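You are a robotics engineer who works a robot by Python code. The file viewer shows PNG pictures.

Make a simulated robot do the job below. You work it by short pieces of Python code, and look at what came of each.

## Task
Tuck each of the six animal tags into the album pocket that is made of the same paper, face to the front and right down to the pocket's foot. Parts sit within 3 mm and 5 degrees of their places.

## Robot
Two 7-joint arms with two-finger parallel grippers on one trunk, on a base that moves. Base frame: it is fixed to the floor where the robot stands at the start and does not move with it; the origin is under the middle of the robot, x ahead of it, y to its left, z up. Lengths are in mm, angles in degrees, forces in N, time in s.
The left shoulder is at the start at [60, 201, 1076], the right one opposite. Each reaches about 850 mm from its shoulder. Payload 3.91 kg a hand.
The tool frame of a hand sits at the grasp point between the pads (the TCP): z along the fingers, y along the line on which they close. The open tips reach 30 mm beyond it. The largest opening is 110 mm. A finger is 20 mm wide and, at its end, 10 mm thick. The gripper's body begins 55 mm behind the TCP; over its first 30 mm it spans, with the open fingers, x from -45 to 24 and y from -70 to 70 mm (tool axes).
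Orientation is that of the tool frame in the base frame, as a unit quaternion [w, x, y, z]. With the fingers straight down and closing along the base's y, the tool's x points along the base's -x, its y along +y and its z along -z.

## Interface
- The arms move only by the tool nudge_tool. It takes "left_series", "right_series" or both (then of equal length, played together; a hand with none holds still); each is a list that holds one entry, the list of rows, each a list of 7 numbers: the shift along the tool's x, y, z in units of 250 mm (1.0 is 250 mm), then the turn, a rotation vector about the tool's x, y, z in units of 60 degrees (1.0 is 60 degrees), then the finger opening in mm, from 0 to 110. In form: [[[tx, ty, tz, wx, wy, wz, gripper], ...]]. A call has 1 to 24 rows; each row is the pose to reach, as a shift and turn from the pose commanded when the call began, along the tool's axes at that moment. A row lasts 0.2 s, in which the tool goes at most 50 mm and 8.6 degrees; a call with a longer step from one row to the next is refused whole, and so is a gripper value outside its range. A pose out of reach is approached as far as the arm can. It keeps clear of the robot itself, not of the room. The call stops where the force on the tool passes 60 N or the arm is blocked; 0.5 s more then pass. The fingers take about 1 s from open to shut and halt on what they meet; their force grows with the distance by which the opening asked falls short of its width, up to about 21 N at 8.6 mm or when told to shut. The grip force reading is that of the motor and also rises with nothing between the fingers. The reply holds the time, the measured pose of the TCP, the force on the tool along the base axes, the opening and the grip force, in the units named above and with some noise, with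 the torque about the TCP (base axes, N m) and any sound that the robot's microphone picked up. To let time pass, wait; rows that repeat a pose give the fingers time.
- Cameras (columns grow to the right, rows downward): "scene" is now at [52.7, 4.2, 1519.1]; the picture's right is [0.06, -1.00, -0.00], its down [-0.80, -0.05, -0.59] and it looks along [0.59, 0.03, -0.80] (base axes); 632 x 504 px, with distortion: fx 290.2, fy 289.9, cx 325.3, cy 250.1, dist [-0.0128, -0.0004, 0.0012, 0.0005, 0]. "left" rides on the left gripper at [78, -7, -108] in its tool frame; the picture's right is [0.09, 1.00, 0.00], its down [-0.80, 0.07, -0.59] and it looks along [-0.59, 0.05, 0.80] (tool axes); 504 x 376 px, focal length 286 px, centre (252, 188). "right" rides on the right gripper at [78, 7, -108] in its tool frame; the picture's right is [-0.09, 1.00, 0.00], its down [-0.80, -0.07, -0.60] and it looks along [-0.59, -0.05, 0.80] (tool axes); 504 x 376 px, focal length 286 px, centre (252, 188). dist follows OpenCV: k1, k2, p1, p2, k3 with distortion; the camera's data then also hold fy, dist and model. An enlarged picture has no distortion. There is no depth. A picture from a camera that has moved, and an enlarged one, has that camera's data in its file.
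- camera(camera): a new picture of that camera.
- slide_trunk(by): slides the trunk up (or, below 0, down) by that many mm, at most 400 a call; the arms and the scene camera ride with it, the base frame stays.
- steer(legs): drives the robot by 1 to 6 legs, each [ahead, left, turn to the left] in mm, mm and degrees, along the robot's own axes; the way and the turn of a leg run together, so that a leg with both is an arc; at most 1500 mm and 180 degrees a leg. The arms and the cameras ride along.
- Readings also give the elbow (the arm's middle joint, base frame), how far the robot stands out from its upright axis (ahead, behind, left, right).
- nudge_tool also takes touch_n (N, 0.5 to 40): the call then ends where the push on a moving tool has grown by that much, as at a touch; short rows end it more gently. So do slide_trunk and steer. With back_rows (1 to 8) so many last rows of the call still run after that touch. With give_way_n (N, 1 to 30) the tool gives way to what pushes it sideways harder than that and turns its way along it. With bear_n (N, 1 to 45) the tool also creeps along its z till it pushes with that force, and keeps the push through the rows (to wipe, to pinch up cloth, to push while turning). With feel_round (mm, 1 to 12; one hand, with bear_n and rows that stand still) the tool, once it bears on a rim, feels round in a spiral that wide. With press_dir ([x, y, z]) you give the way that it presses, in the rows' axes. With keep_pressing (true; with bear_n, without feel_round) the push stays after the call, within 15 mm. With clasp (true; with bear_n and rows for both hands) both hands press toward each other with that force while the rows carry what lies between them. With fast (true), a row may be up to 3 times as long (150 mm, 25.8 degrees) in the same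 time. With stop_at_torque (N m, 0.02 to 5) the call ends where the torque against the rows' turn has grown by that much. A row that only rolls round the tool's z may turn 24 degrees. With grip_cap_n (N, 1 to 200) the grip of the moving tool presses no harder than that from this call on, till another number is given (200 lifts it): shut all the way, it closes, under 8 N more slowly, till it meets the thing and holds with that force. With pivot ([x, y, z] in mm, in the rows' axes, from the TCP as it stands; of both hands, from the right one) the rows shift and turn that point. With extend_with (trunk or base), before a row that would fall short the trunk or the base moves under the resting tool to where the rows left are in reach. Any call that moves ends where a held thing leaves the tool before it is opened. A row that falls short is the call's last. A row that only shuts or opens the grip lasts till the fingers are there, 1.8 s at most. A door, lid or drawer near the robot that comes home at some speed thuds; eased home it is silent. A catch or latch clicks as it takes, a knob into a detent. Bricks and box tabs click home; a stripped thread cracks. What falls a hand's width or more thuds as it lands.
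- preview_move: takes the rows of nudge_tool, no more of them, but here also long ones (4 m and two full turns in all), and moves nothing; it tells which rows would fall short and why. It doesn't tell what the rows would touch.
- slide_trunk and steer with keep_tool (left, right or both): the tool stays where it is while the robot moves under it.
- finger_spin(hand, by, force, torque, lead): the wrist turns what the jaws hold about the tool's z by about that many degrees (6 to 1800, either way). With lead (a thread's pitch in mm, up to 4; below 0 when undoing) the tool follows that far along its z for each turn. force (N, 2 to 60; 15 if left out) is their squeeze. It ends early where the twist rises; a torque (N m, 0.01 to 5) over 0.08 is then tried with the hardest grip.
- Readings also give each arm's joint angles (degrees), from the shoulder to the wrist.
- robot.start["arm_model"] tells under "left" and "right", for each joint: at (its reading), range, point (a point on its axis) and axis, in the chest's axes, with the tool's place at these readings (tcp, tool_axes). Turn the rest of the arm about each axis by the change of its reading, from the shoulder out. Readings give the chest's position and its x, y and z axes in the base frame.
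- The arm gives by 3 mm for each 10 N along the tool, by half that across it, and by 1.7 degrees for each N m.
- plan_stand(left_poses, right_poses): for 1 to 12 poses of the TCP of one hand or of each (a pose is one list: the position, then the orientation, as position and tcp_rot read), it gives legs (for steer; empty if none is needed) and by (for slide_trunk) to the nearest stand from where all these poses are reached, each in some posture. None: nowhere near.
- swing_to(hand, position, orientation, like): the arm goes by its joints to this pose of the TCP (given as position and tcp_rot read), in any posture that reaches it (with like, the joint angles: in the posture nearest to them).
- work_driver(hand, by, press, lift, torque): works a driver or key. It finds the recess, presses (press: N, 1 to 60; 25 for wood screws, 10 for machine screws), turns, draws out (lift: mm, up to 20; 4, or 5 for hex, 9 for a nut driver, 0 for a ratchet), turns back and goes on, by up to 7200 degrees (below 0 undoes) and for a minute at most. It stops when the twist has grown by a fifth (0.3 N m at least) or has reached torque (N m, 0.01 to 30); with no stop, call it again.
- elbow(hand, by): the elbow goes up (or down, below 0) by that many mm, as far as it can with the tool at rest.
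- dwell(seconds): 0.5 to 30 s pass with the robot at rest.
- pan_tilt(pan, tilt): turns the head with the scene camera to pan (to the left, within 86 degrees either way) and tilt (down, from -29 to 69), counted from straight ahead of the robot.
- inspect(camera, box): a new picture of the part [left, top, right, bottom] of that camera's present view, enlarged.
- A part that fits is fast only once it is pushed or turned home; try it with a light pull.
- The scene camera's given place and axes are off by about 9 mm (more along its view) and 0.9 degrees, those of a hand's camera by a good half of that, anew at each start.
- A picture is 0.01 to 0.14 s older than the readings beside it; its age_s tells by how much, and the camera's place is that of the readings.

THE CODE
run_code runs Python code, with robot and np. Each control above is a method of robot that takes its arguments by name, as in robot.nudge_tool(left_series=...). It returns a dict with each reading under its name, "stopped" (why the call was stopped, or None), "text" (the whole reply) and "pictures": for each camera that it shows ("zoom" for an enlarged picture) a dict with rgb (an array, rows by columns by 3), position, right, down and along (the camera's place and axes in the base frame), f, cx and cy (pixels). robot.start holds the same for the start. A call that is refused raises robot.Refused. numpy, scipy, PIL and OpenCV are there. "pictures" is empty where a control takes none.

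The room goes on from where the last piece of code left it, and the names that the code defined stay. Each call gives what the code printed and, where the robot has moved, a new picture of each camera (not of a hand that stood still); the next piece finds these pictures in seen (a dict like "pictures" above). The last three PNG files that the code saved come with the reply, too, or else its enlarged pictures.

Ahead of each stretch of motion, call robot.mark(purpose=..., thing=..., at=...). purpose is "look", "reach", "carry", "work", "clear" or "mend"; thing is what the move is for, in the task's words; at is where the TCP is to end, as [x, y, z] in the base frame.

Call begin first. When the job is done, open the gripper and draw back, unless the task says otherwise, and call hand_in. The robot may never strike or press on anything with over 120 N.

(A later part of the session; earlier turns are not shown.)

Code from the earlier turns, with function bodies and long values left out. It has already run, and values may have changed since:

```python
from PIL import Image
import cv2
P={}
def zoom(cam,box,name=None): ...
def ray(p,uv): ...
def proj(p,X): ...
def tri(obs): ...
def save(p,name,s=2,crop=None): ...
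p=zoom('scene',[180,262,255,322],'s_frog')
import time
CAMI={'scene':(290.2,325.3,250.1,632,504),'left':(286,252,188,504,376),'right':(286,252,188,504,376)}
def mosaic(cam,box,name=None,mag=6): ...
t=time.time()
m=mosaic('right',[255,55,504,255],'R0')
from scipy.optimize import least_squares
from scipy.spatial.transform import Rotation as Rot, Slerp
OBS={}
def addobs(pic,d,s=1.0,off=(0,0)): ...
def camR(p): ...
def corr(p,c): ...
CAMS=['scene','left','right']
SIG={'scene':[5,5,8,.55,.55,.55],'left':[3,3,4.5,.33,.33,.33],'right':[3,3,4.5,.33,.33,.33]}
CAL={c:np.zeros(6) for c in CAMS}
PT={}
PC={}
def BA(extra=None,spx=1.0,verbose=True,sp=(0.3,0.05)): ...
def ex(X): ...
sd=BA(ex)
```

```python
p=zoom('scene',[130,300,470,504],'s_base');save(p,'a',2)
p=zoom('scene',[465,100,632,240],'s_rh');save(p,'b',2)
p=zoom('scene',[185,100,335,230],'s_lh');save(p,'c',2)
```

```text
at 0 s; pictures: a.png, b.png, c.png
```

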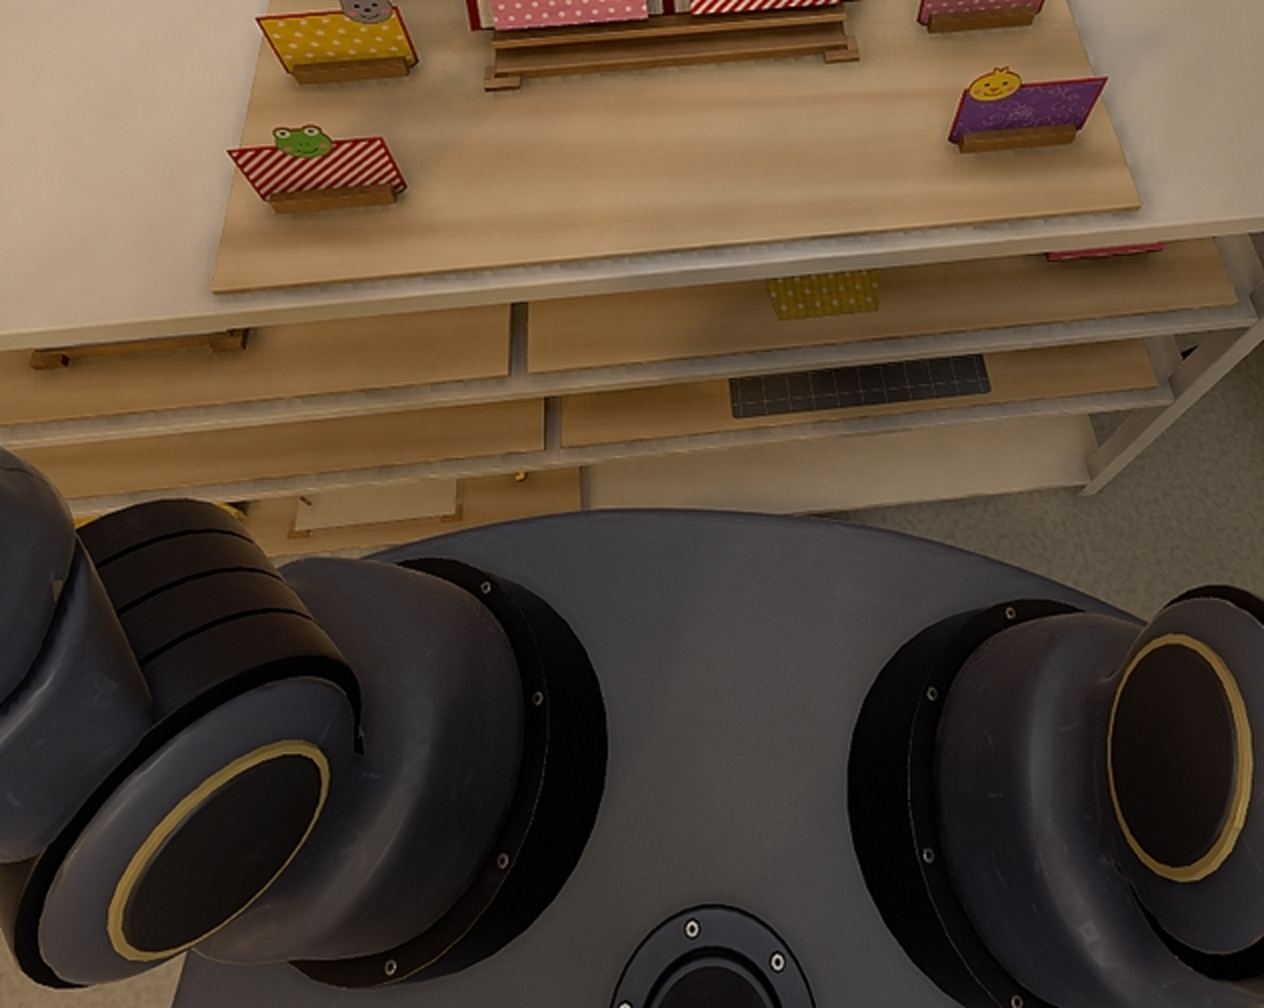

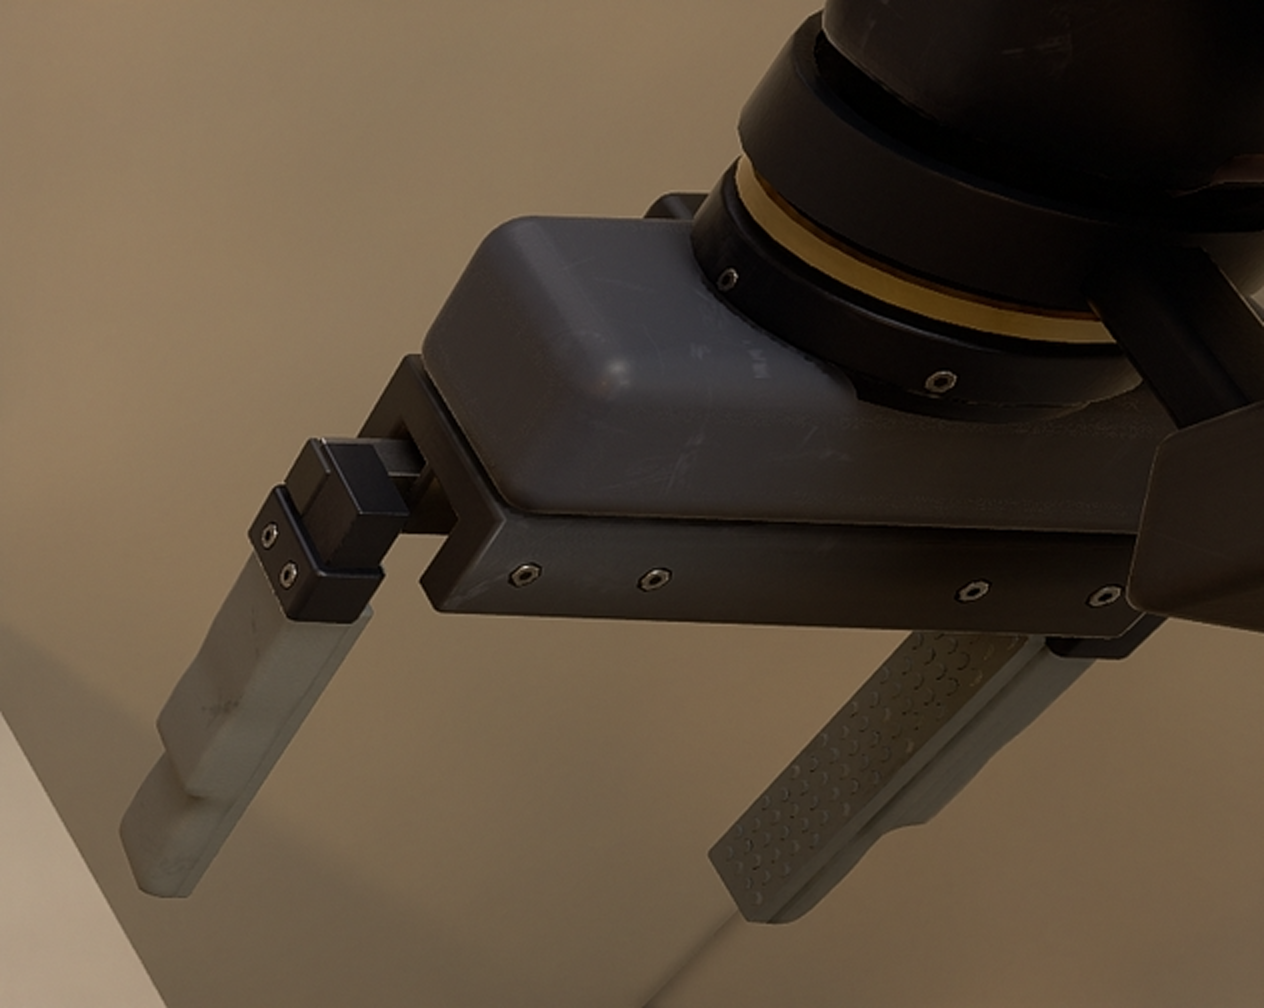

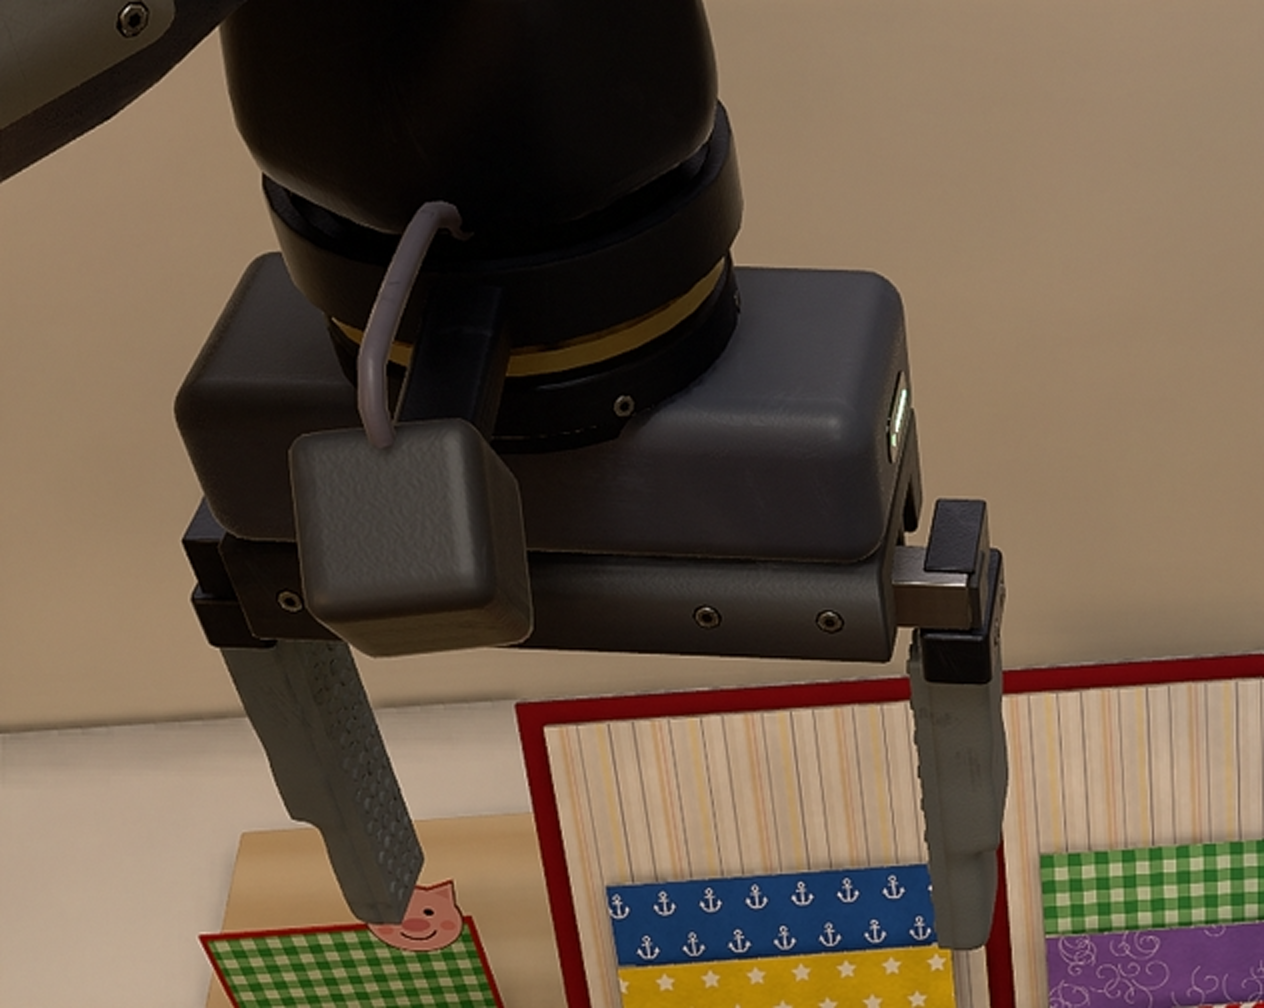

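```python
YAW=8.8
def LR(yaw=None): return Rot.from_euler('z',YAW if yaw is None else yaw,degrees=True).as_matrix()
def toL(X): return np.array(X)@LR()
def fromL(X): return np.array(X,float)@LR().T
def onplane(p,uv,X0,n):
    o,d=ray(p,uv);return o+d*((np.array(X0)-o)@n)/(d@n)
for k in PT:print(k,toL(PT[k]))
lean=26
n=fromL([-np.cos(np.radians(lean)),0,np.sin(np.radians(lean))])
for k in('covTL','covTR','covBL','covBR','pgLTL','pgRTR'):print(k,toL(onplane(PC['S0'],OBS['S0'][k],PT['pgRBL']-(3*n if 'cov' in k else 0),n)))
def toolR(lean=0,roll=0,dyaw=0):
    # tool y away from the robot, x to the left, z down; lean tips the wrist away from the robot
    R0=np.array([[0,1,0],[1,0,0],[0,0,-1.]])
    return LR(YAW+dyaw)@Rot.from_euler('y',lean,degrees=True).as_matrix()@Rot.from_euler('x',roll,degrees=True).as_matrix()@R0
def q_of(R): x,y,z,w=Rot.from_matrix(R).as_quat();return [w,x,y,z]
def R_of(q): return Rot.from_quat([q[1],q[2],q[3],q[0]]).as_matrix()
poses=[list(fromL(p))+q_of(toolR(l)) for p,l in (([608,-264,974],0),([608,-264,1100],0),([606,195,974],0),([403,200,974],0),([403,-262,974],0),([590,-102,1115],15),([590,38,1115],15),([555,-102,1050],17))]
poses=[[float(a) for a in p] for p in poses]
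print(robot.plan_stand(left_poses=poses)['text'])
```

```text
frogTL [402.86 265.76 952.29]
frogTR [403.25 172.02 952.3 ]
frogEL [402.5  227.6  966.89]
frogER [402.65 210.84 966.32]
frogCR [403.63 172.92 884.78]
frogCL [402.65 266.57 886.9 ]
catTL [505.2  265.67 952.25]
catCR [505.13 172.51 887.03]
catCL [506.35 267.26 884.64]
catER [505.25 185.77 956.06]
pigTR [605.89 172.49 952.23]
pigER [609.84 186.77 951.9 ]
pigCR [613.34 174.27 879.97]
bearTL [ 608.13 -193.42  952.21]
bearTR [ 608.49 -286.9   952.24]
bearEL [ 608.47 -206.9   955.76]
bearER [ 608.   -218.85  956.24]
bearCL [ 608.54 -193.56  885.91]
bearCR [ 605.93 -286.46  888.13]
rabTL [ 506.51 -193.53  952.09]
rabTR [ 506.53 -287.07  952.17]
rabEL [ 505.58 -234.71  956.49]
rabER [ 506.03 -246.36  955.93]
rabCL [ 504.9  -193.7   888.62]
rabCR [ 505.16 -287.07  888.09]
chickTL [ 402.83 -194.15  952.38]
chickTR [ 402.68 -287.6   952.5 ]
chickEL [ 401.9  -207.71  956.64]
chickER [ 401.84 -219.39  956.76]
chickCL [ 402.91 -193.89  888.51]
chickCR [ 402.82 -287.49  889.08]
boardFL [344.59 291.39 879.57]
boardFR [ 345.39 -313.14  880.28]
boardBR [ 734.79 -311.92  879.89]
pinkBL [508.52 112.58 914.18]
pinkBR [508.18   4.97 914.68]
pinkTL [534.41 112.78 958.91]
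pinkTR [532.3    4.84 961.21]
yelTL [546.81 112.38 984.5 ]
blueTL [ 558.36  111.98 1010.59]
redBL [508.58 -26.55 914.45]
redTL [531.74 -26.15 961.75]
redTR [ 531.77 -133.96  961.61]
purTL [546.3  -26.04 985.26]
purTR [ 547.28 -134.31  984.09]
grnTL [ 560.2   -26.21 1008.8 ]
grnTR [ 560.96 -134.28 1008.09]
covBL [515.96 131.76 905.21]
pgLBL [515.02 123.68 909.73]
pgLBR [515.21  -6.25 909.14]
pgRBL [515.79 -15.05 909.2 ]
covTL [ 591.86  132.21 1058.32]
covTR [ 592.04 -153.88 1058.69]
covBL [516.69 132.09 904.2 ]
covBR [ 516.69 -153.38  904.2 ]
pgLTL [ 586.27  123.84 1053.71]
pgRTR [ 586.35 -145.19 1053.87]
legs: [[75.0, -225.0, 0.0], [0.0, 0.0, -15.0]]
by: 0.0
at 0 s; pictures: scene
```

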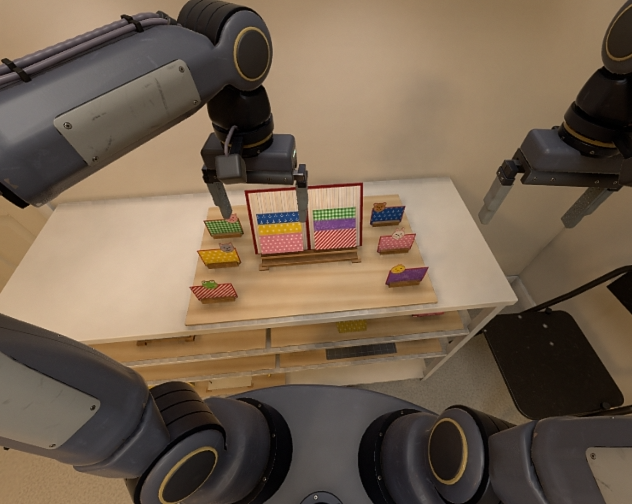

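```python
AM=robot.start['arm_model']['left']
def fk(q):
    R=np.eye(3);t=np.zeros(3);pts=[]
    for i in range(7):
        p=np.array(AM['point'][i]);a=np.array(AM['axis'][i]);pts.append(R@p+t)
        Ri=Rot.from_rotvec(a/np.linalg.norm(a)*np.radians(q[i]-AM['at'][i])).as_matrix()
        t=R@(p-Ri@p)+t;R=R@Ri
    return R@np.array(AM['tcp'])+t,R@np.array(AM['tool_axes']).T,pts
rng=np.array(AM['range'])
def ik(X,R,base,q0):
    Rb=Rot.from_euler('z',base[2],degrees=True).as_matrix();c=np.array([base[0],base[1],1075.6+base[3]])
    Xc=Rb.T@(X-c);Rc=Rb.T@R
    def f(q):
        p,r,_=fk(q);return np.concatenate([p-Xc,300*Rot.from_matrix(r@Rc.T).as_rotvec(),0.02*(q-q0)])
    s=least_squares(f,q0,bounds=(rng[:,0],rng[:,1]));return s.x,np.linalg.norm(s.fun[:6])
for base in ([26,-168,0,70],[33,-215,0,70],[40,-180,-15,70],[75,-225,-15,0]):
    print(base)
    for p in poses:
        q,e=ik(np.array(p[:3]),R_of(p[3:]),base,np.array(AM['at']));print('  ',toL(p[:3]),q.round(0),round(e,1))
for sub in ([0,1],[2,3,4],[5,6,7]): print(sub,robot.plan_stand(left_poses=[poses[i] for i in sub])['text'])
```

```text
[26, -168, 0, 70]
   [ 608. -264.  974.] [-16.  71.  10.  49. -30.  71. -49.] 0.0
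   [ 608. -264. 1100.] [-21.  64.   9.  39. -26.  87. -52.] 0.0
   [606. 195. 974.] [ 31.  47.  11.  66. -29.  63. -93.] 0.0
   [403. 200. 974.] [ 36.  20.   0. 112. -27.  39. -97.] 0.0
   [ 403. -262.  974.] [-22.  51.  15.  99. -38.  50. -19.] 0.0
   [ 590. -102. 1115.] [ -4.  53.  12.  49. -23.  98. -65.] 0.0
   [ 590.   38. 1115.] [  8.  45.   9.  54. -24.  96. -79.] 0.0
   [ 555. -102. 1050.] [ -1.  51.  13.  65. -23.  86. -61.] 0.0
[33, -215, 0, 70]
   [ 608. -264.  974.] [-11.  65.  11.  57. -32.  68. -50.] 0.0
   [ 608. -264. 1100.] [-16.  58.  10.  49. -28.  83. -54.] 0.0
   [606. 195. 974.] [ 35.  48.  10.  60. -28.  65. -99.] 0.0
   [403. 200. 974.] [  43.   21.    1.  107.  -24.   41. -106.] 0.0
   [ 403. -262.  974.] [-17.  46.  14. 106. -40.  47. -21.] 0.0
   [ 590. -102. 1115.] [  0.  49.  11.  52. -23.  97. -69.] 0.0
   [ 590.   38. 1115.] [ 13.  44.   8.  53. -25.  97. -85.] 0.0
   [ 555. -102. 1050.] [  4.  48.  12.  67. -24.  85. -66.] 0.0
[40, -180, -15, 70]
   [ 608. -264.  974.] [  0.  53.   9.  74. -32.  60. -43.] 0.0
   [ 608. -264. 1100.] [ -5.  44.   9.  67. -26.  76. -47.] 0.0
   [606. 195. 974.] [  51.   35.    6.   77.  -22.   56. -102.] 0.0
   [403. 200. 974.] [  50.   12.  -14.  117.  -11.   34. -122.] 0.0
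   [ 403. -262.  974.] [-12.  38.  10. 115. -39.  42. -14.] 0.0
   [ 590. -102. 1115.] [ 11.  34.   6.  71. -18.  88. -67.] 0.0
   [ 590.   38. 1115.] [ 23.  28.  -0.  72. -18.  88. -85.] 0.0
   [ 555. -102. 1050.] [ 14.  34.   6.  84. -19.  77. -65.] 0.0
[75, -225, -15, 0]
   [ 608. -264.  974.] [  1.  39.   8.  84. -29.  63. -46.] 0.0
   [ 608. -264. 1100.] [ -5.  32.   6.  72. -23.  81. -51.] 0.0
   [606. 195. 974.] [  51.   27.   -1.   74.  -13.   63. -113.] 0.0
   [403. 200. 974.] [-43. -52. -71. 111. -67.  85. -85.] 0.0
   [ 403. -262.  974.] [-16.  20.   7. 122. -28.  49. -23.] 0.0
   [ 590. -102. 1115.] [  9.  24.   0.  72. -16.  96. -73.] 0.0
   [ 590.   38. 1115.] [ 22.  20.  -7.  69. -16.  97. -93.] 0.0
   [ 555. -102. 1050.] [ 10.  22.  -1.  87. -15.  84. -72.] 0.0
[0, 1] legs: [[75.0, -225.0, 0.0], [0.0, 0.0, -15.0]]
by: 0.0
[2, 3, 4] legs: [[0.0, 0.0, -15.0]]
by: 0.0
[5, 6, 7] legs: [[0.0, 0.0, -60.0]]
by: 0.0
at 0 s; pictures: scene
```

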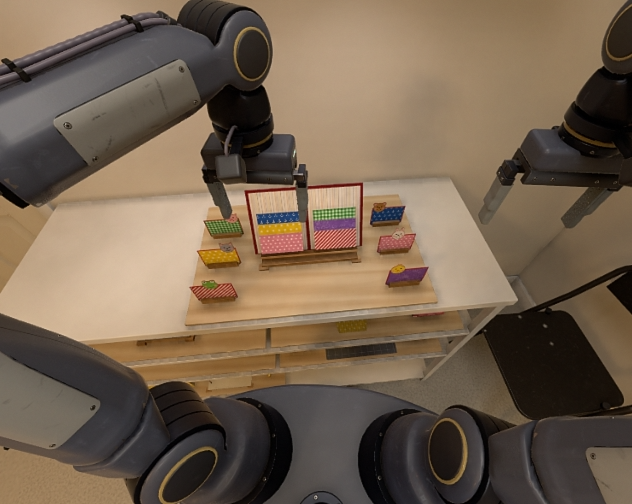

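```python
robot.mark(purpose='reach',thing='bear tag (blue anchor paper)',at=[float(a) for a in fromL([608,-213,985])])
r=robot.slide_trunk(by=60);print(r['stopped'])
r=robot.steer(legs=[[55,-190,-15]]);print(r['text'])
LAST=r
```

```text
None
clock: 3.2
left_position: [406.1, -179.3, 1275.1]
left_tcp_rot: [-0.001, 0.128, 0.992, 0.002]
left_ft_force: [0.4, -0.2, -0.8]
left_torque: [-0.01, 0.0, -0.01]
left_width: 110.2
left_finger_force: 0.0
left_joint angles: [-34.6, 8.7, -0.7, 88.6, -16.5, 94.1, 34.4]
left_elbow: [199.7, 56.8, 1459.0]
right_position: [297.1, -553.6, 1300.0]
right_tcp_rot: [0.0, 0.129, 0.992, -0.001]
right_ft_force: [0.0, 0.7, -0.4]
right_torque: [0.04, -0.01, 0.0]
right_width: 109.8
right_finger_force: 0.0
right_joint angles: [10.8, -2.8, 20.8, 86.1, -19.1, 99.5, 7.3]
right_elbow: [-9.8, -509.8, 1453.9]
trunk travel left (down, up): [-579.0, 11.0]
robot x, y, heading: [27.6, -195.4, -15.0]
stands out: [413.0, 287.0, 363.0, 380.0]
chest position: [31.3, -196.0, 1134.4]
chest axes: [[0.9667, -0.2557, -0.0012], [0.2557, 0.9667, 0.0008], [0.001, -0.001, 1.0]]
head pan, tilt: [3.3, 53.5]
at 3 s; pictures: scene, right, left
```

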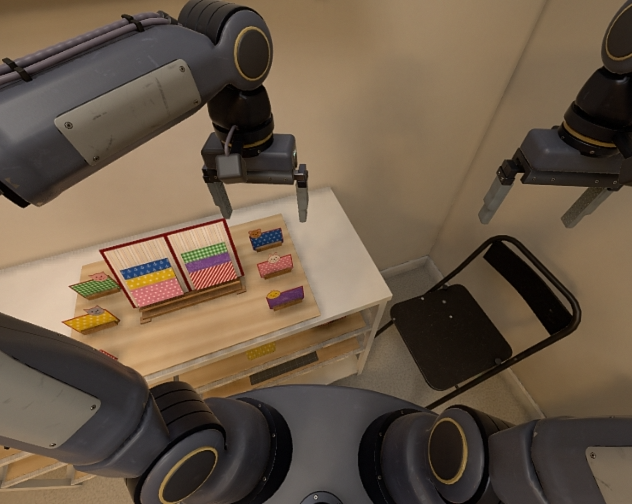

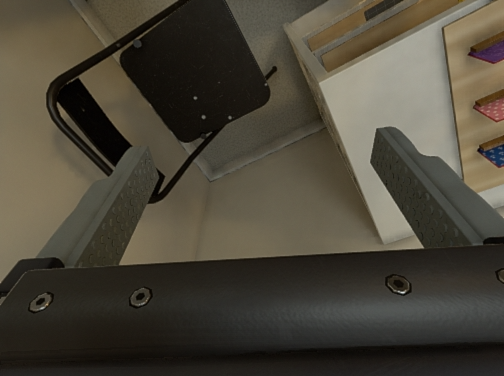

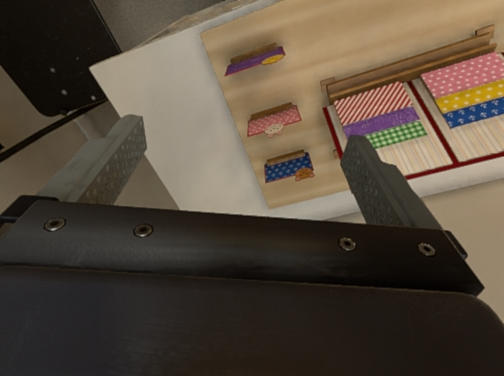

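```python
m=mosaic('scene',[55,210,325,350],'S1');save(m,'a',1)
m=mosaic('left',[195,20,504,215],'L1');save(m,'b',1)
```

```text
at 3 s; pictures: a.png, b.png
```

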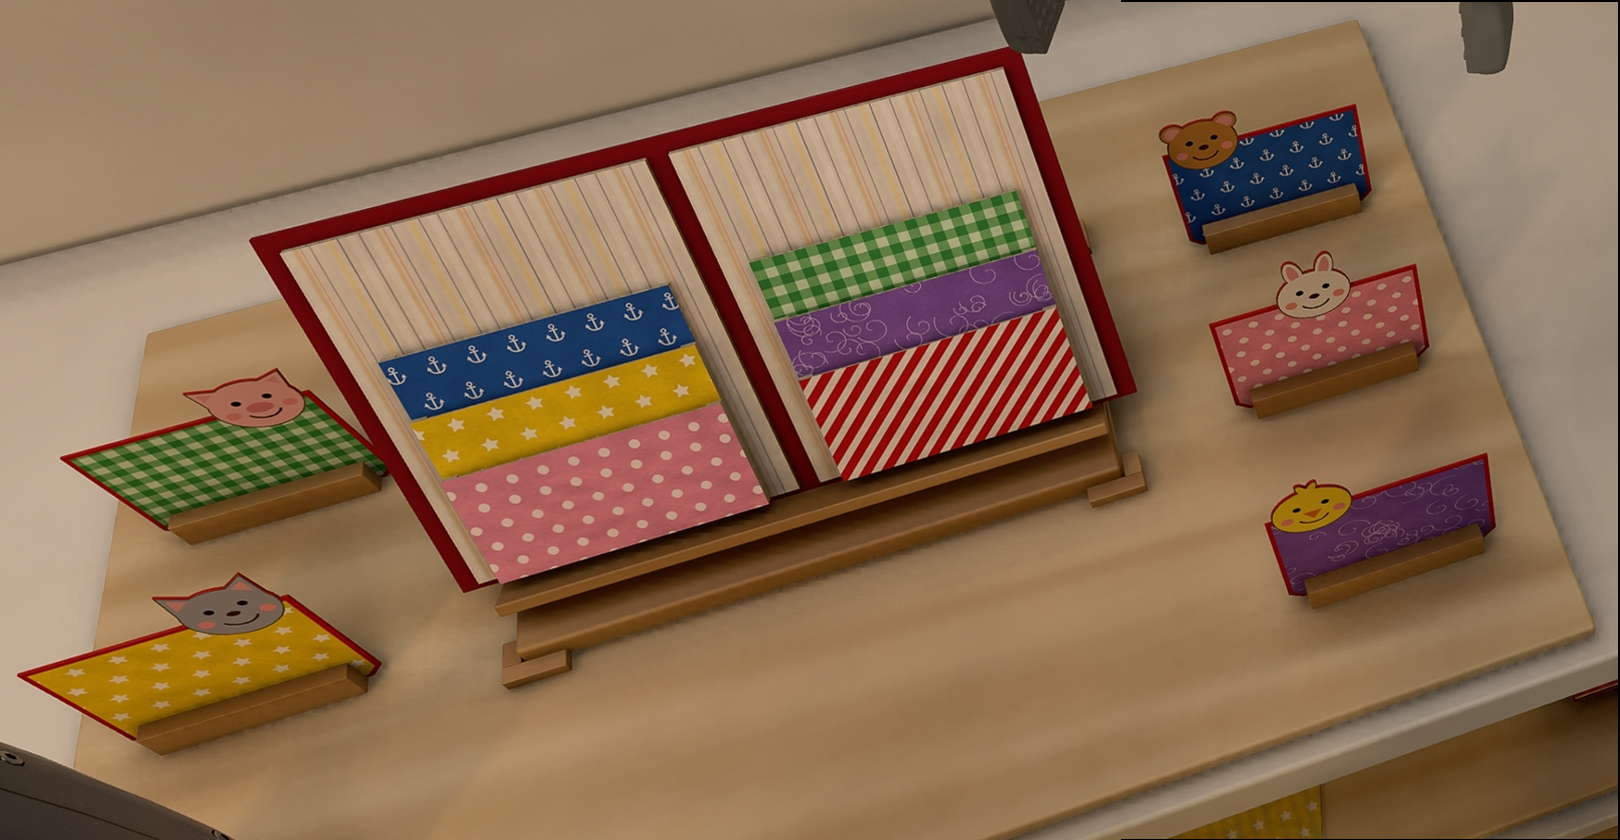

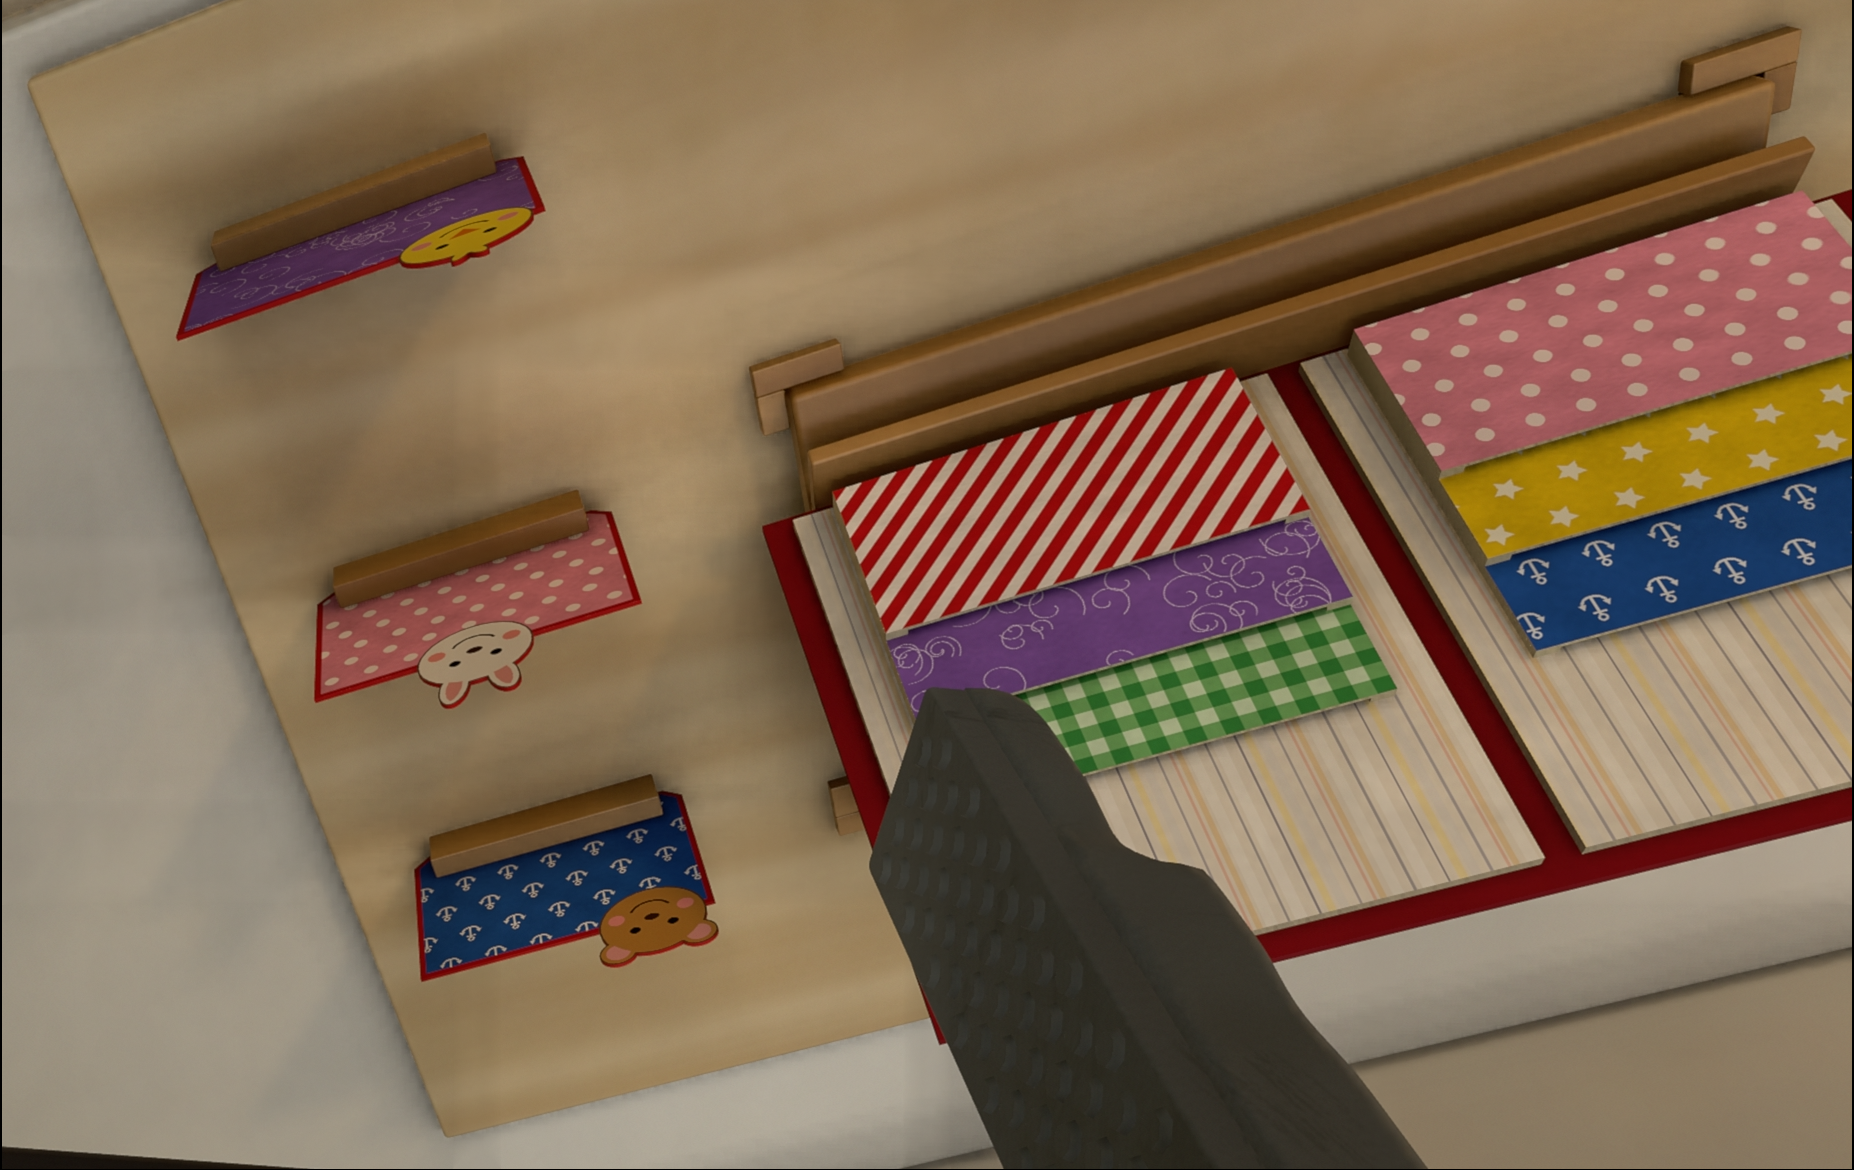

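```python
addobs('S1',dict(pigTL=(61,458),pigTR=(309,391),pigEL=(236,404),pigER=(267,396),catTL=(17,675),catTR=(289,595),catEL=(208,612.5),catER=(242,603),catCR=(381,664),catCL=(131,739),
bearTL=(1162,156),bearTR=(1356,104),bearEL=(1189,144),bearER=(1215,137),bearCL=(1189,240),bearCR=(1371,191),
rabTL=(1209,324),rabTR=(1417,264),rabEL=(1299,294.5),rabER=(1325,287),rabCL=(1235,404),rabCR=(1429,347),
chickTL=(1265,524),chickTR=(1487,453),chickEL=(1297,509),chickER=(1325,500),chickCL=(1289,593),chickCR=(1496,527),
boardFR=(1594,627),boardBR=(1357,19),boardBL=(147,334),
pinkBL=(498,583),pinkBR=(768,504),pinkTL=(441,481),pinkTR=(720,402),yelTL=(411,421),yelTR=(695,344),blueTL=(379,362),blueTR=(669,285),
redBL=(845,481),redBR=(1090,408),redTL=(799,380),redTR=(1056,307),purTL=(774,322),purTR=(1036,249),grnTL=(750,263),grnTR=(1017,191),
covTL=(249,239),covBL=(464,592),covBR=(1136,391),pgLBL=(479,583),pgLBR=(798,489),pgRBL=(821,482),pgRBR=(1116,394),pgLTL=(281,253),pgLTR=(645,159),pgRTL=(670,153),pgRTR=(1003,68)))
addobs('L1',dict(chickTR=(177,339),chickTL=(545,210),chickEL=(490,229),chickER=(442,246),chickCR=(196,275),chickCL=(523,157),
rabTR=(315,701),rabTL=(641,602),rabEL=(496,651),rabER=(455,663.5),rabCR=(317,604),rabCL=(611,512),
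bearTR=(421,980),bearTL=(715,902),bearEL=(673,920),bearER=(635,930),bearCR=(415,870),bearCL=(682,795),boardFR=(28,80),boardBR=(447,1136),
redBL=(1232,368),redBR=(834,492),redTL=(1309,510),redTR=(885,633),purTL=(1352,598),grnTL=(1396,688),
pinkBL=(1802,191),pinkBR=(1353,329),pinkTR=(1442,472),yelTR=(1488,559),blueTR=(1537,651),
covBR=(763,526),covTR=(939,1044),pgRBR=(794,519),pgRBL=(1267,374),pgLBR=(1302,363),pgRTL=(1544,858),pgLTR=(1586,848)))
sd=BA(ex,sp=(0.4,0.1))
for k in PT:print(k,toL(PT[k]),sd[k])
```

```text
scene [ 5.14  4.33 -9.93  0.72 -0.08 -0.06] +- [2.01 2.61 3.54 0.16 0.13 0.15]
left [ 3.08  5.25 -4.54 -0.28 -0.06 -0.26] +- [2.29 2.66 4.04 0.18 0.13 0.15]
right [-3.35 -3.04  8.99  0.05  0.13 -0.07] +- [2.23 2.53 4.09 0.17 0.15 0.16]
S0 rms 0.52 [ 0.16 -0.14  0.08  0.02 -0.01  0.03] []
L0 rms 0.60 [ 0.14  0.09 -0.19 -0.02  0.04  0.03] []
R0 rms 0.55 [-0.05 -0.05  0.05  0.    0.01 -0.01] []
S1 rms 0.59 [-0.12  0.17 -0.1  -0.    0.01 -0.03] []
L1 rms 0.55 [-0.09 -0.02  0.15 -0.   -0.05 -0.05] []
frogTL [405.55 272.66 944.05] [3.79 3.28 4.39]
frogTR [406.25 177.06 944.04] [3.76 2.97 4.39]
frogEL [405.27 233.72 959.  ] [3.77 3.15 4.52]
frogER [405.47 216.64 958.4 ] [3.77 3.1  4.53]
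frogCR [406.58 177.83 875.63] [3.85 3.04 4.83]
frogCL [405.23 273.17 877.98] [3.86 3.36 4.79]
catTL [509.99 272.97 944.09] [4.22 3.52 4.4 ]
catCR [510.05 177.66 878.15] [4.28 3.27 4.77]
catCL [509.09 272.74 879.34] [4.34 3.68 4.91]
catER [509.65 191.09 948.98] [4.22 3.26 4.55]
pigTR [613.4  177.97 943.8 ] [4.66 3.45 4.4 ]
pigER [612.37 191.04 949.04] [4.77 3.56 4.67]
pigCR [619.77 179.58 871.78] [5.78 3.89 6.51]
bearTL [ 616.93 -195.41  943.97] [4.64 2.88 4.4 ]
bearTR [ 617.21 -290.91  944.09] [4.7  2.88 4.4 ]
bearEL [ 616.82 -209.2   947.89] [4.63 2.87 4.47]
bearER [ 616.47 -221.38  948.32] [4.64 2.87 4.47]
bearCL [ 617.51 -195.41  876.26] [4.75 2.9  4.73]
bearCR [ 616.32 -290.63  877.49] [4.87 2.9  4.81]
rabTL [ 512.89 -195.86  943.91] [4.19 2.67 4.39]
rabTR [ 513.26 -291.39  943.8 ] [4.24 2.69 4.4 ]
rabEL [ 512.14 -237.7   948.33] [4.19 2.67 4.38]
rabER [ 512.58 -249.62  947.72] [4.2  2.67 4.39]
rabCL [ 511.49 -195.95  878.93] [4.28 2.69 4.63]
rabCR [ 511.85 -291.34  878.4 ] [4.36 2.7  4.69]
chickTL [ 406.97 -196.54  944.08] [3.8  2.48 4.36]
chickTR [ 407.14 -292.04  944.17] [3.85 2.51 4.39]
chickEL [ 406.04 -210.37  948.51] [3.81 2.48 4.35]
chickER [ 406.04 -222.33  948.61] [3.81 2.48 4.36]
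chickCL [ 407.17 -196.43  878.81] [3.88 2.51 4.55]
chickCR [ 407.53 -292.05  878.68] [3.96 2.53 4.65]
boardFL [345.98 298.21 870.6 ] [3.67 3.32 4.66]
boardFR [ 348.52 -318.24  871.24] [3.78 2.47 4.65]
boardBR [ 745.45 -316.15  871.11] [5.58 3.17 4.74]
pinkBL [513.9  116.77 905.57] [4.18 3.04 4.51]
pinkBR [514.12   6.87 905.38] [4.17 2.84 4.47]
pinkTL [537.95 116.58 954.04] [4.29 3.07 4.47]
pinkTR [538.36   7.02 953.27] [4.2  2.86 4.34]
yelTL [552.46 116.53 977.76] [4.33 3.09 4.41]
blueTL [ 566.1   116.55 1002.08] [4.37 3.1  4.34]
redBL [514.5  -25.23 905.38] [4.17 2.8  4.46]
redTL [538.06 -24.95 953.61] [4.2  2.82 4.34]
redTR [ 538.31 -134.86  953.5 ] [4.22 2.74 4.36]
purTL [552.91 -24.73 977.6 ] [4.22 2.84 4.28]
purTR [ 553.64 -134.74  977.27] [4.28 2.76 4.34]
grnTL [ 566.99  -24.88 1001.69] [4.25 2.86 4.23]
grnTR [ 568.05 -135.01 1001.03] [4.31 2.78 4.28]
covBL [521.86 136.37 895.51] [4.29 3.14 4.67]
pgLBL [520.97 128.13 900.05] [4.27 3.11 4.65]
pgLBR [521.43  -4.38 899.81] [4.2  2.84 4.49]
pgRBL [521.81 -13.56 899.89] [4.2  2.83 4.48]
catTR [510.85 177.14 943.98] [4.21 3.23 4.4 ]
catEL [507.37 201.36 951.66] [4.34 3.43 4.7 ]
pigTL [612.99 273.22 943.9 ] [4.7  3.78 4.4 ]
boardBL [742.76 300.31 871.18] [5.54 4.36 4.76]
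redBR [ 515.02 -134.47  905.33] [4.25 2.72 4.62]
covTL [ 597.16  136.71 1053.97] [4.58 3.3  4.34]
covTR [ 599.95 -154.74 1053.1 ] [4.42 2.83 4.24]
covBR [ 523.15 -154.56  895.59] [4.3  2.73 4.65]
pgRBR [ 521.87 -146.04  900.11] [4.28 2.73 4.63]
pgLTL [ 591.55  128.19 1048.7 ] [4.56 3.26 4.35]
pgRTR [ 593.68 -145.97 1048.11] [4.58 2.83 4.36]
yelTR [552.14   6.84 978.43] [4.22 2.87 4.29]
blueTR [ 566.65    7.08 1001.88] [4.25 2.89 4.24]
pgLTR [ 591.98   -4.65 1049.09] [4.47 3.13 4.44]
pgRTL [ 590.56  -14.58 1050.57] [4.48 3.12 4.47]
at 3 s; pictures: none, as the robot has not moved
```

```python
YAW=8.95
CMD={'p':np.array(LAST['left_position'],float),'R':R_of(LAST['left_tcp_rot']),'g':110.}
LOG=[]
def rows_of(ps):
    out=[]
    for p,R,g in ps:
        t=CMD['R'].T@(np.array(p)-CMD['p'])/250;w=np.degrees(Rot.from_matrix(CMD['R'].T@R).as_rotvec())/60
        out.append([float(a) for a in(*t,*w,g)])
    return out
def ang(R):
    # yaw, lean, roll of the tool against the layout
    R0=np.array([[0,1,0],[1,0,0],[0,0,-1.]])
    return Rot.from_matrix(LR().T@R@R0.T).as_euler('ZYX',degrees=True)
def play(ps,**kw):
    global LAST
    for i in range(0,len(ps),24):
        ch=ps[i:i+24]
        r=robot.nudge_tool(left_series=[rows_of(ch)],**kw);LAST=r
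        if r['stopped']:
            print('STOPPED',r['stopped']);CMD.update(p=np.array(r['left_position'],float),R=R_of(r['left_tcp_rot']));break
        CMD.update(p=np.array(ch[-1][0],float),R=ch[-1][1],g=ch[-1][2])
    LOG.append((dict(CMD),{k:v for k,v in r.items() if k!='pictures'}))
    print('t',r['clock'],'cmd',toL(CMD['p']),ang(CMD['R']),'meas',toL(r['left_position']),ang(R_of(r['left_tcp_rot'])),'F',toL(r['left_ft_force']),'w',r['left_width'],r['left_finger_force'],'q',r['left_joint angles'])
    ks=[k for k in r if k not in robot.start]
    if ks:print({k:r[k] for k in ks})
    return r
def path(wps,vmax=42,wmax=7.5,acc=14,blend=25,nmin=1):
    # rounded polyline through (p,R,g) way points, eased at both ends
    W=[(CMD['p'],CMD['R'],CMD['g'])]+[(np.array(p,float),R,g) for p,R,g in wps]
    L=[max(np.linalg.norm(b[0]-a[0]),np.degrees(Rot.from_matrix(a[1].T@b[1]).magnitude())*vmax/wmax,1e-3) for a,b in zip(W,W[1:])]
    S=np.concatenate([[0],np.cumsum(L)]);Rr=W[0][1]
    V=np.array([np.concatenate([w[0],Rot.from_matrix(Rr.T@w[1]).as_rotvec(),[w[2]]]) for w in W])
    lin=lambda s:np.array([np.interp(s,S,V[:,j]) for j in range(7)])
    def at(s):
        for i in range(1,len(W)-1):
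            b=min(blend if np.isscalar(blend) else blend[i-1],L[i-1]/2 if i>1 else L[0],L[i]/2 if i<len(W)-2 else L[i])
            if abs(s-S[i])<b:
                t=(s-S[i]+b)/(2*b);return (1-t)**2*lin(S[i]-b)+2*t*(1-t)*V[i]+t*t*lin(S[i]+b)
        return lin(s)
    n=nmin
    while True:
        k=np.arange(n);st=np.minimum(vmax,np.minimum(k+0.6,n-k-0.5)*acc)
        if st.sum()>=S[-1]:break
        n+=1
    out=[]
    for s in np.cumsum(st)/st.sum()*S[-1]:
        v=at(s);out.append((v[:3],Rr@Rot.from_rotvec(v[3:6]).as_matrix(),float(np.clip(v[6],0,110))))
    return out
def mark(purpose,thing,p): robot.mark(purpose=purpose,thing=thing,at=[float(a) for a in p])
ps=path([(fromL([616,-215,1040]),toolR(),24)])
print(len(ps),robot.preview_move(left_series=[rows_of(ps)])['text'])
mark('reach','bear tag (blue anchor paper)',fromL([616,-215,976]))
r=play(ps);print(r['text'])
```

```text
12 every row is in reach
t 6.7 cmd [ 616. -215. 1040.] [-0.  0.  0.] meas [ 615.35 -214.34 1041.  ] [-0.19 -0.05 -0.41] F [ 0.24 -1.05  0.  ] w 25.3 0.0 q [-0.7, 42.1, 0.4, 73.3, -22.0, 66.1, -56.2]
{"left joints allow a turn about the tool's z of": [130.0, -270.0]}
clock: 6.7
left_position: [641.2, -116.0, 1041.0]
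left_tcp_rot: [0.003, 0.651, 0.759, -0.002]
left_ft_force: [0.4, -1.0, 0.0]
left_torque: [0.0, 0.0, 0.03]
left_width: 25.3
left_finger_force: 0.0
left_joint angles: [-0.7, 42.1, 0.4, 73.3, -22.0, 66.1, -56.2]
left_elbow: [375.1, 4.1, 1371.7]
right_position: [297.8, -552.5, 1300.8]
right_tcp_rot: [0.0, 0.129, 0.992, -0.001]
right_ft_force: [0.3, -0.2, 0.4]
right_torque: [0.03, 0.01, -0.02]
right_width: 109.8
right_finger_force: 0.1
right_joint angles: [10.8, -3.0, 20.8, 86.2, -19.1, 99.6, 7.3]
right_elbow: [-12.7, -512.0, 1454.3]
left joints allow a turn about the tool's z of: [130.0, -270.0]
trunk travel left (down, up): [-579.0, 11.0]
robot x, y, heading: [27.7, -195.2, -15.0]
stands out: [632.0, 287.0, 350.0, 379.0]
chest position: [32.1, -197.6, 1134.7]
chest axes: [[0.9668, -0.2554, -0.0017], [0.2554, 0.9668, 0.0001], [0.0016, -0.0006, 1.0]]
head pan, tilt: [3.3, 53.5]
at 7 s; pictures: scene, left
```

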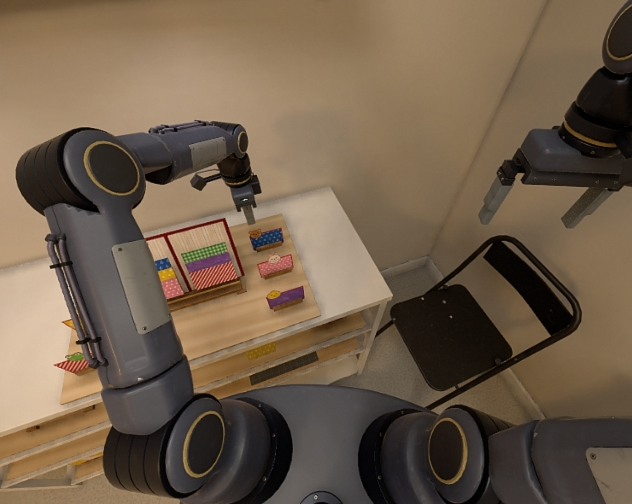

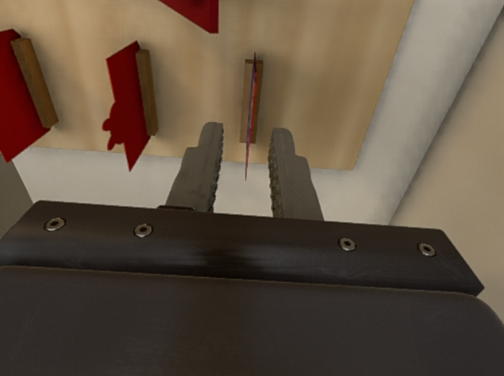

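```python
def tag_pose(name):
    P[name]['tcp']=np.array(LAST['left_position'],float);P[name]['R']=R_of(LAST['left_tcp_rot']);P[name]['w']=LAST['left_width'];P[name]['cmd']=dict(CMD)
m=mosaic('left',[0,0,370,220],'L2',mag=5);save(m,'a',1);tag_pose('L2')
m=mosaic('scene',[180,160,310,260],'S2');save(m,'b',2);tag_pose('S2')
m=mosaic('left',[180,45,320,215],'L2b');save(m,'c',1.3)
print(P['L2']['R'].T@(P['L2']['position']-P['L2']['tcp']),(P['L2']['R'].T@camR(P['L2'])).round(4).tolist())
print(seen['left']['position'],r['pictures'].keys(),P['L2']['position'])
```

```text
[  76.13   -5.25 -108.85] [[0.0872, -0.802, -0.591], [0.9962, 0.0693, 0.0529], [-0.0015, -0.5933, 0.8049]]
[ 624.2  -40.8 1149.3] dict_keys([]) [ 624.2  -40.8 1149.3]
at 7 s; pictures: a.png, b.png, c.png
```

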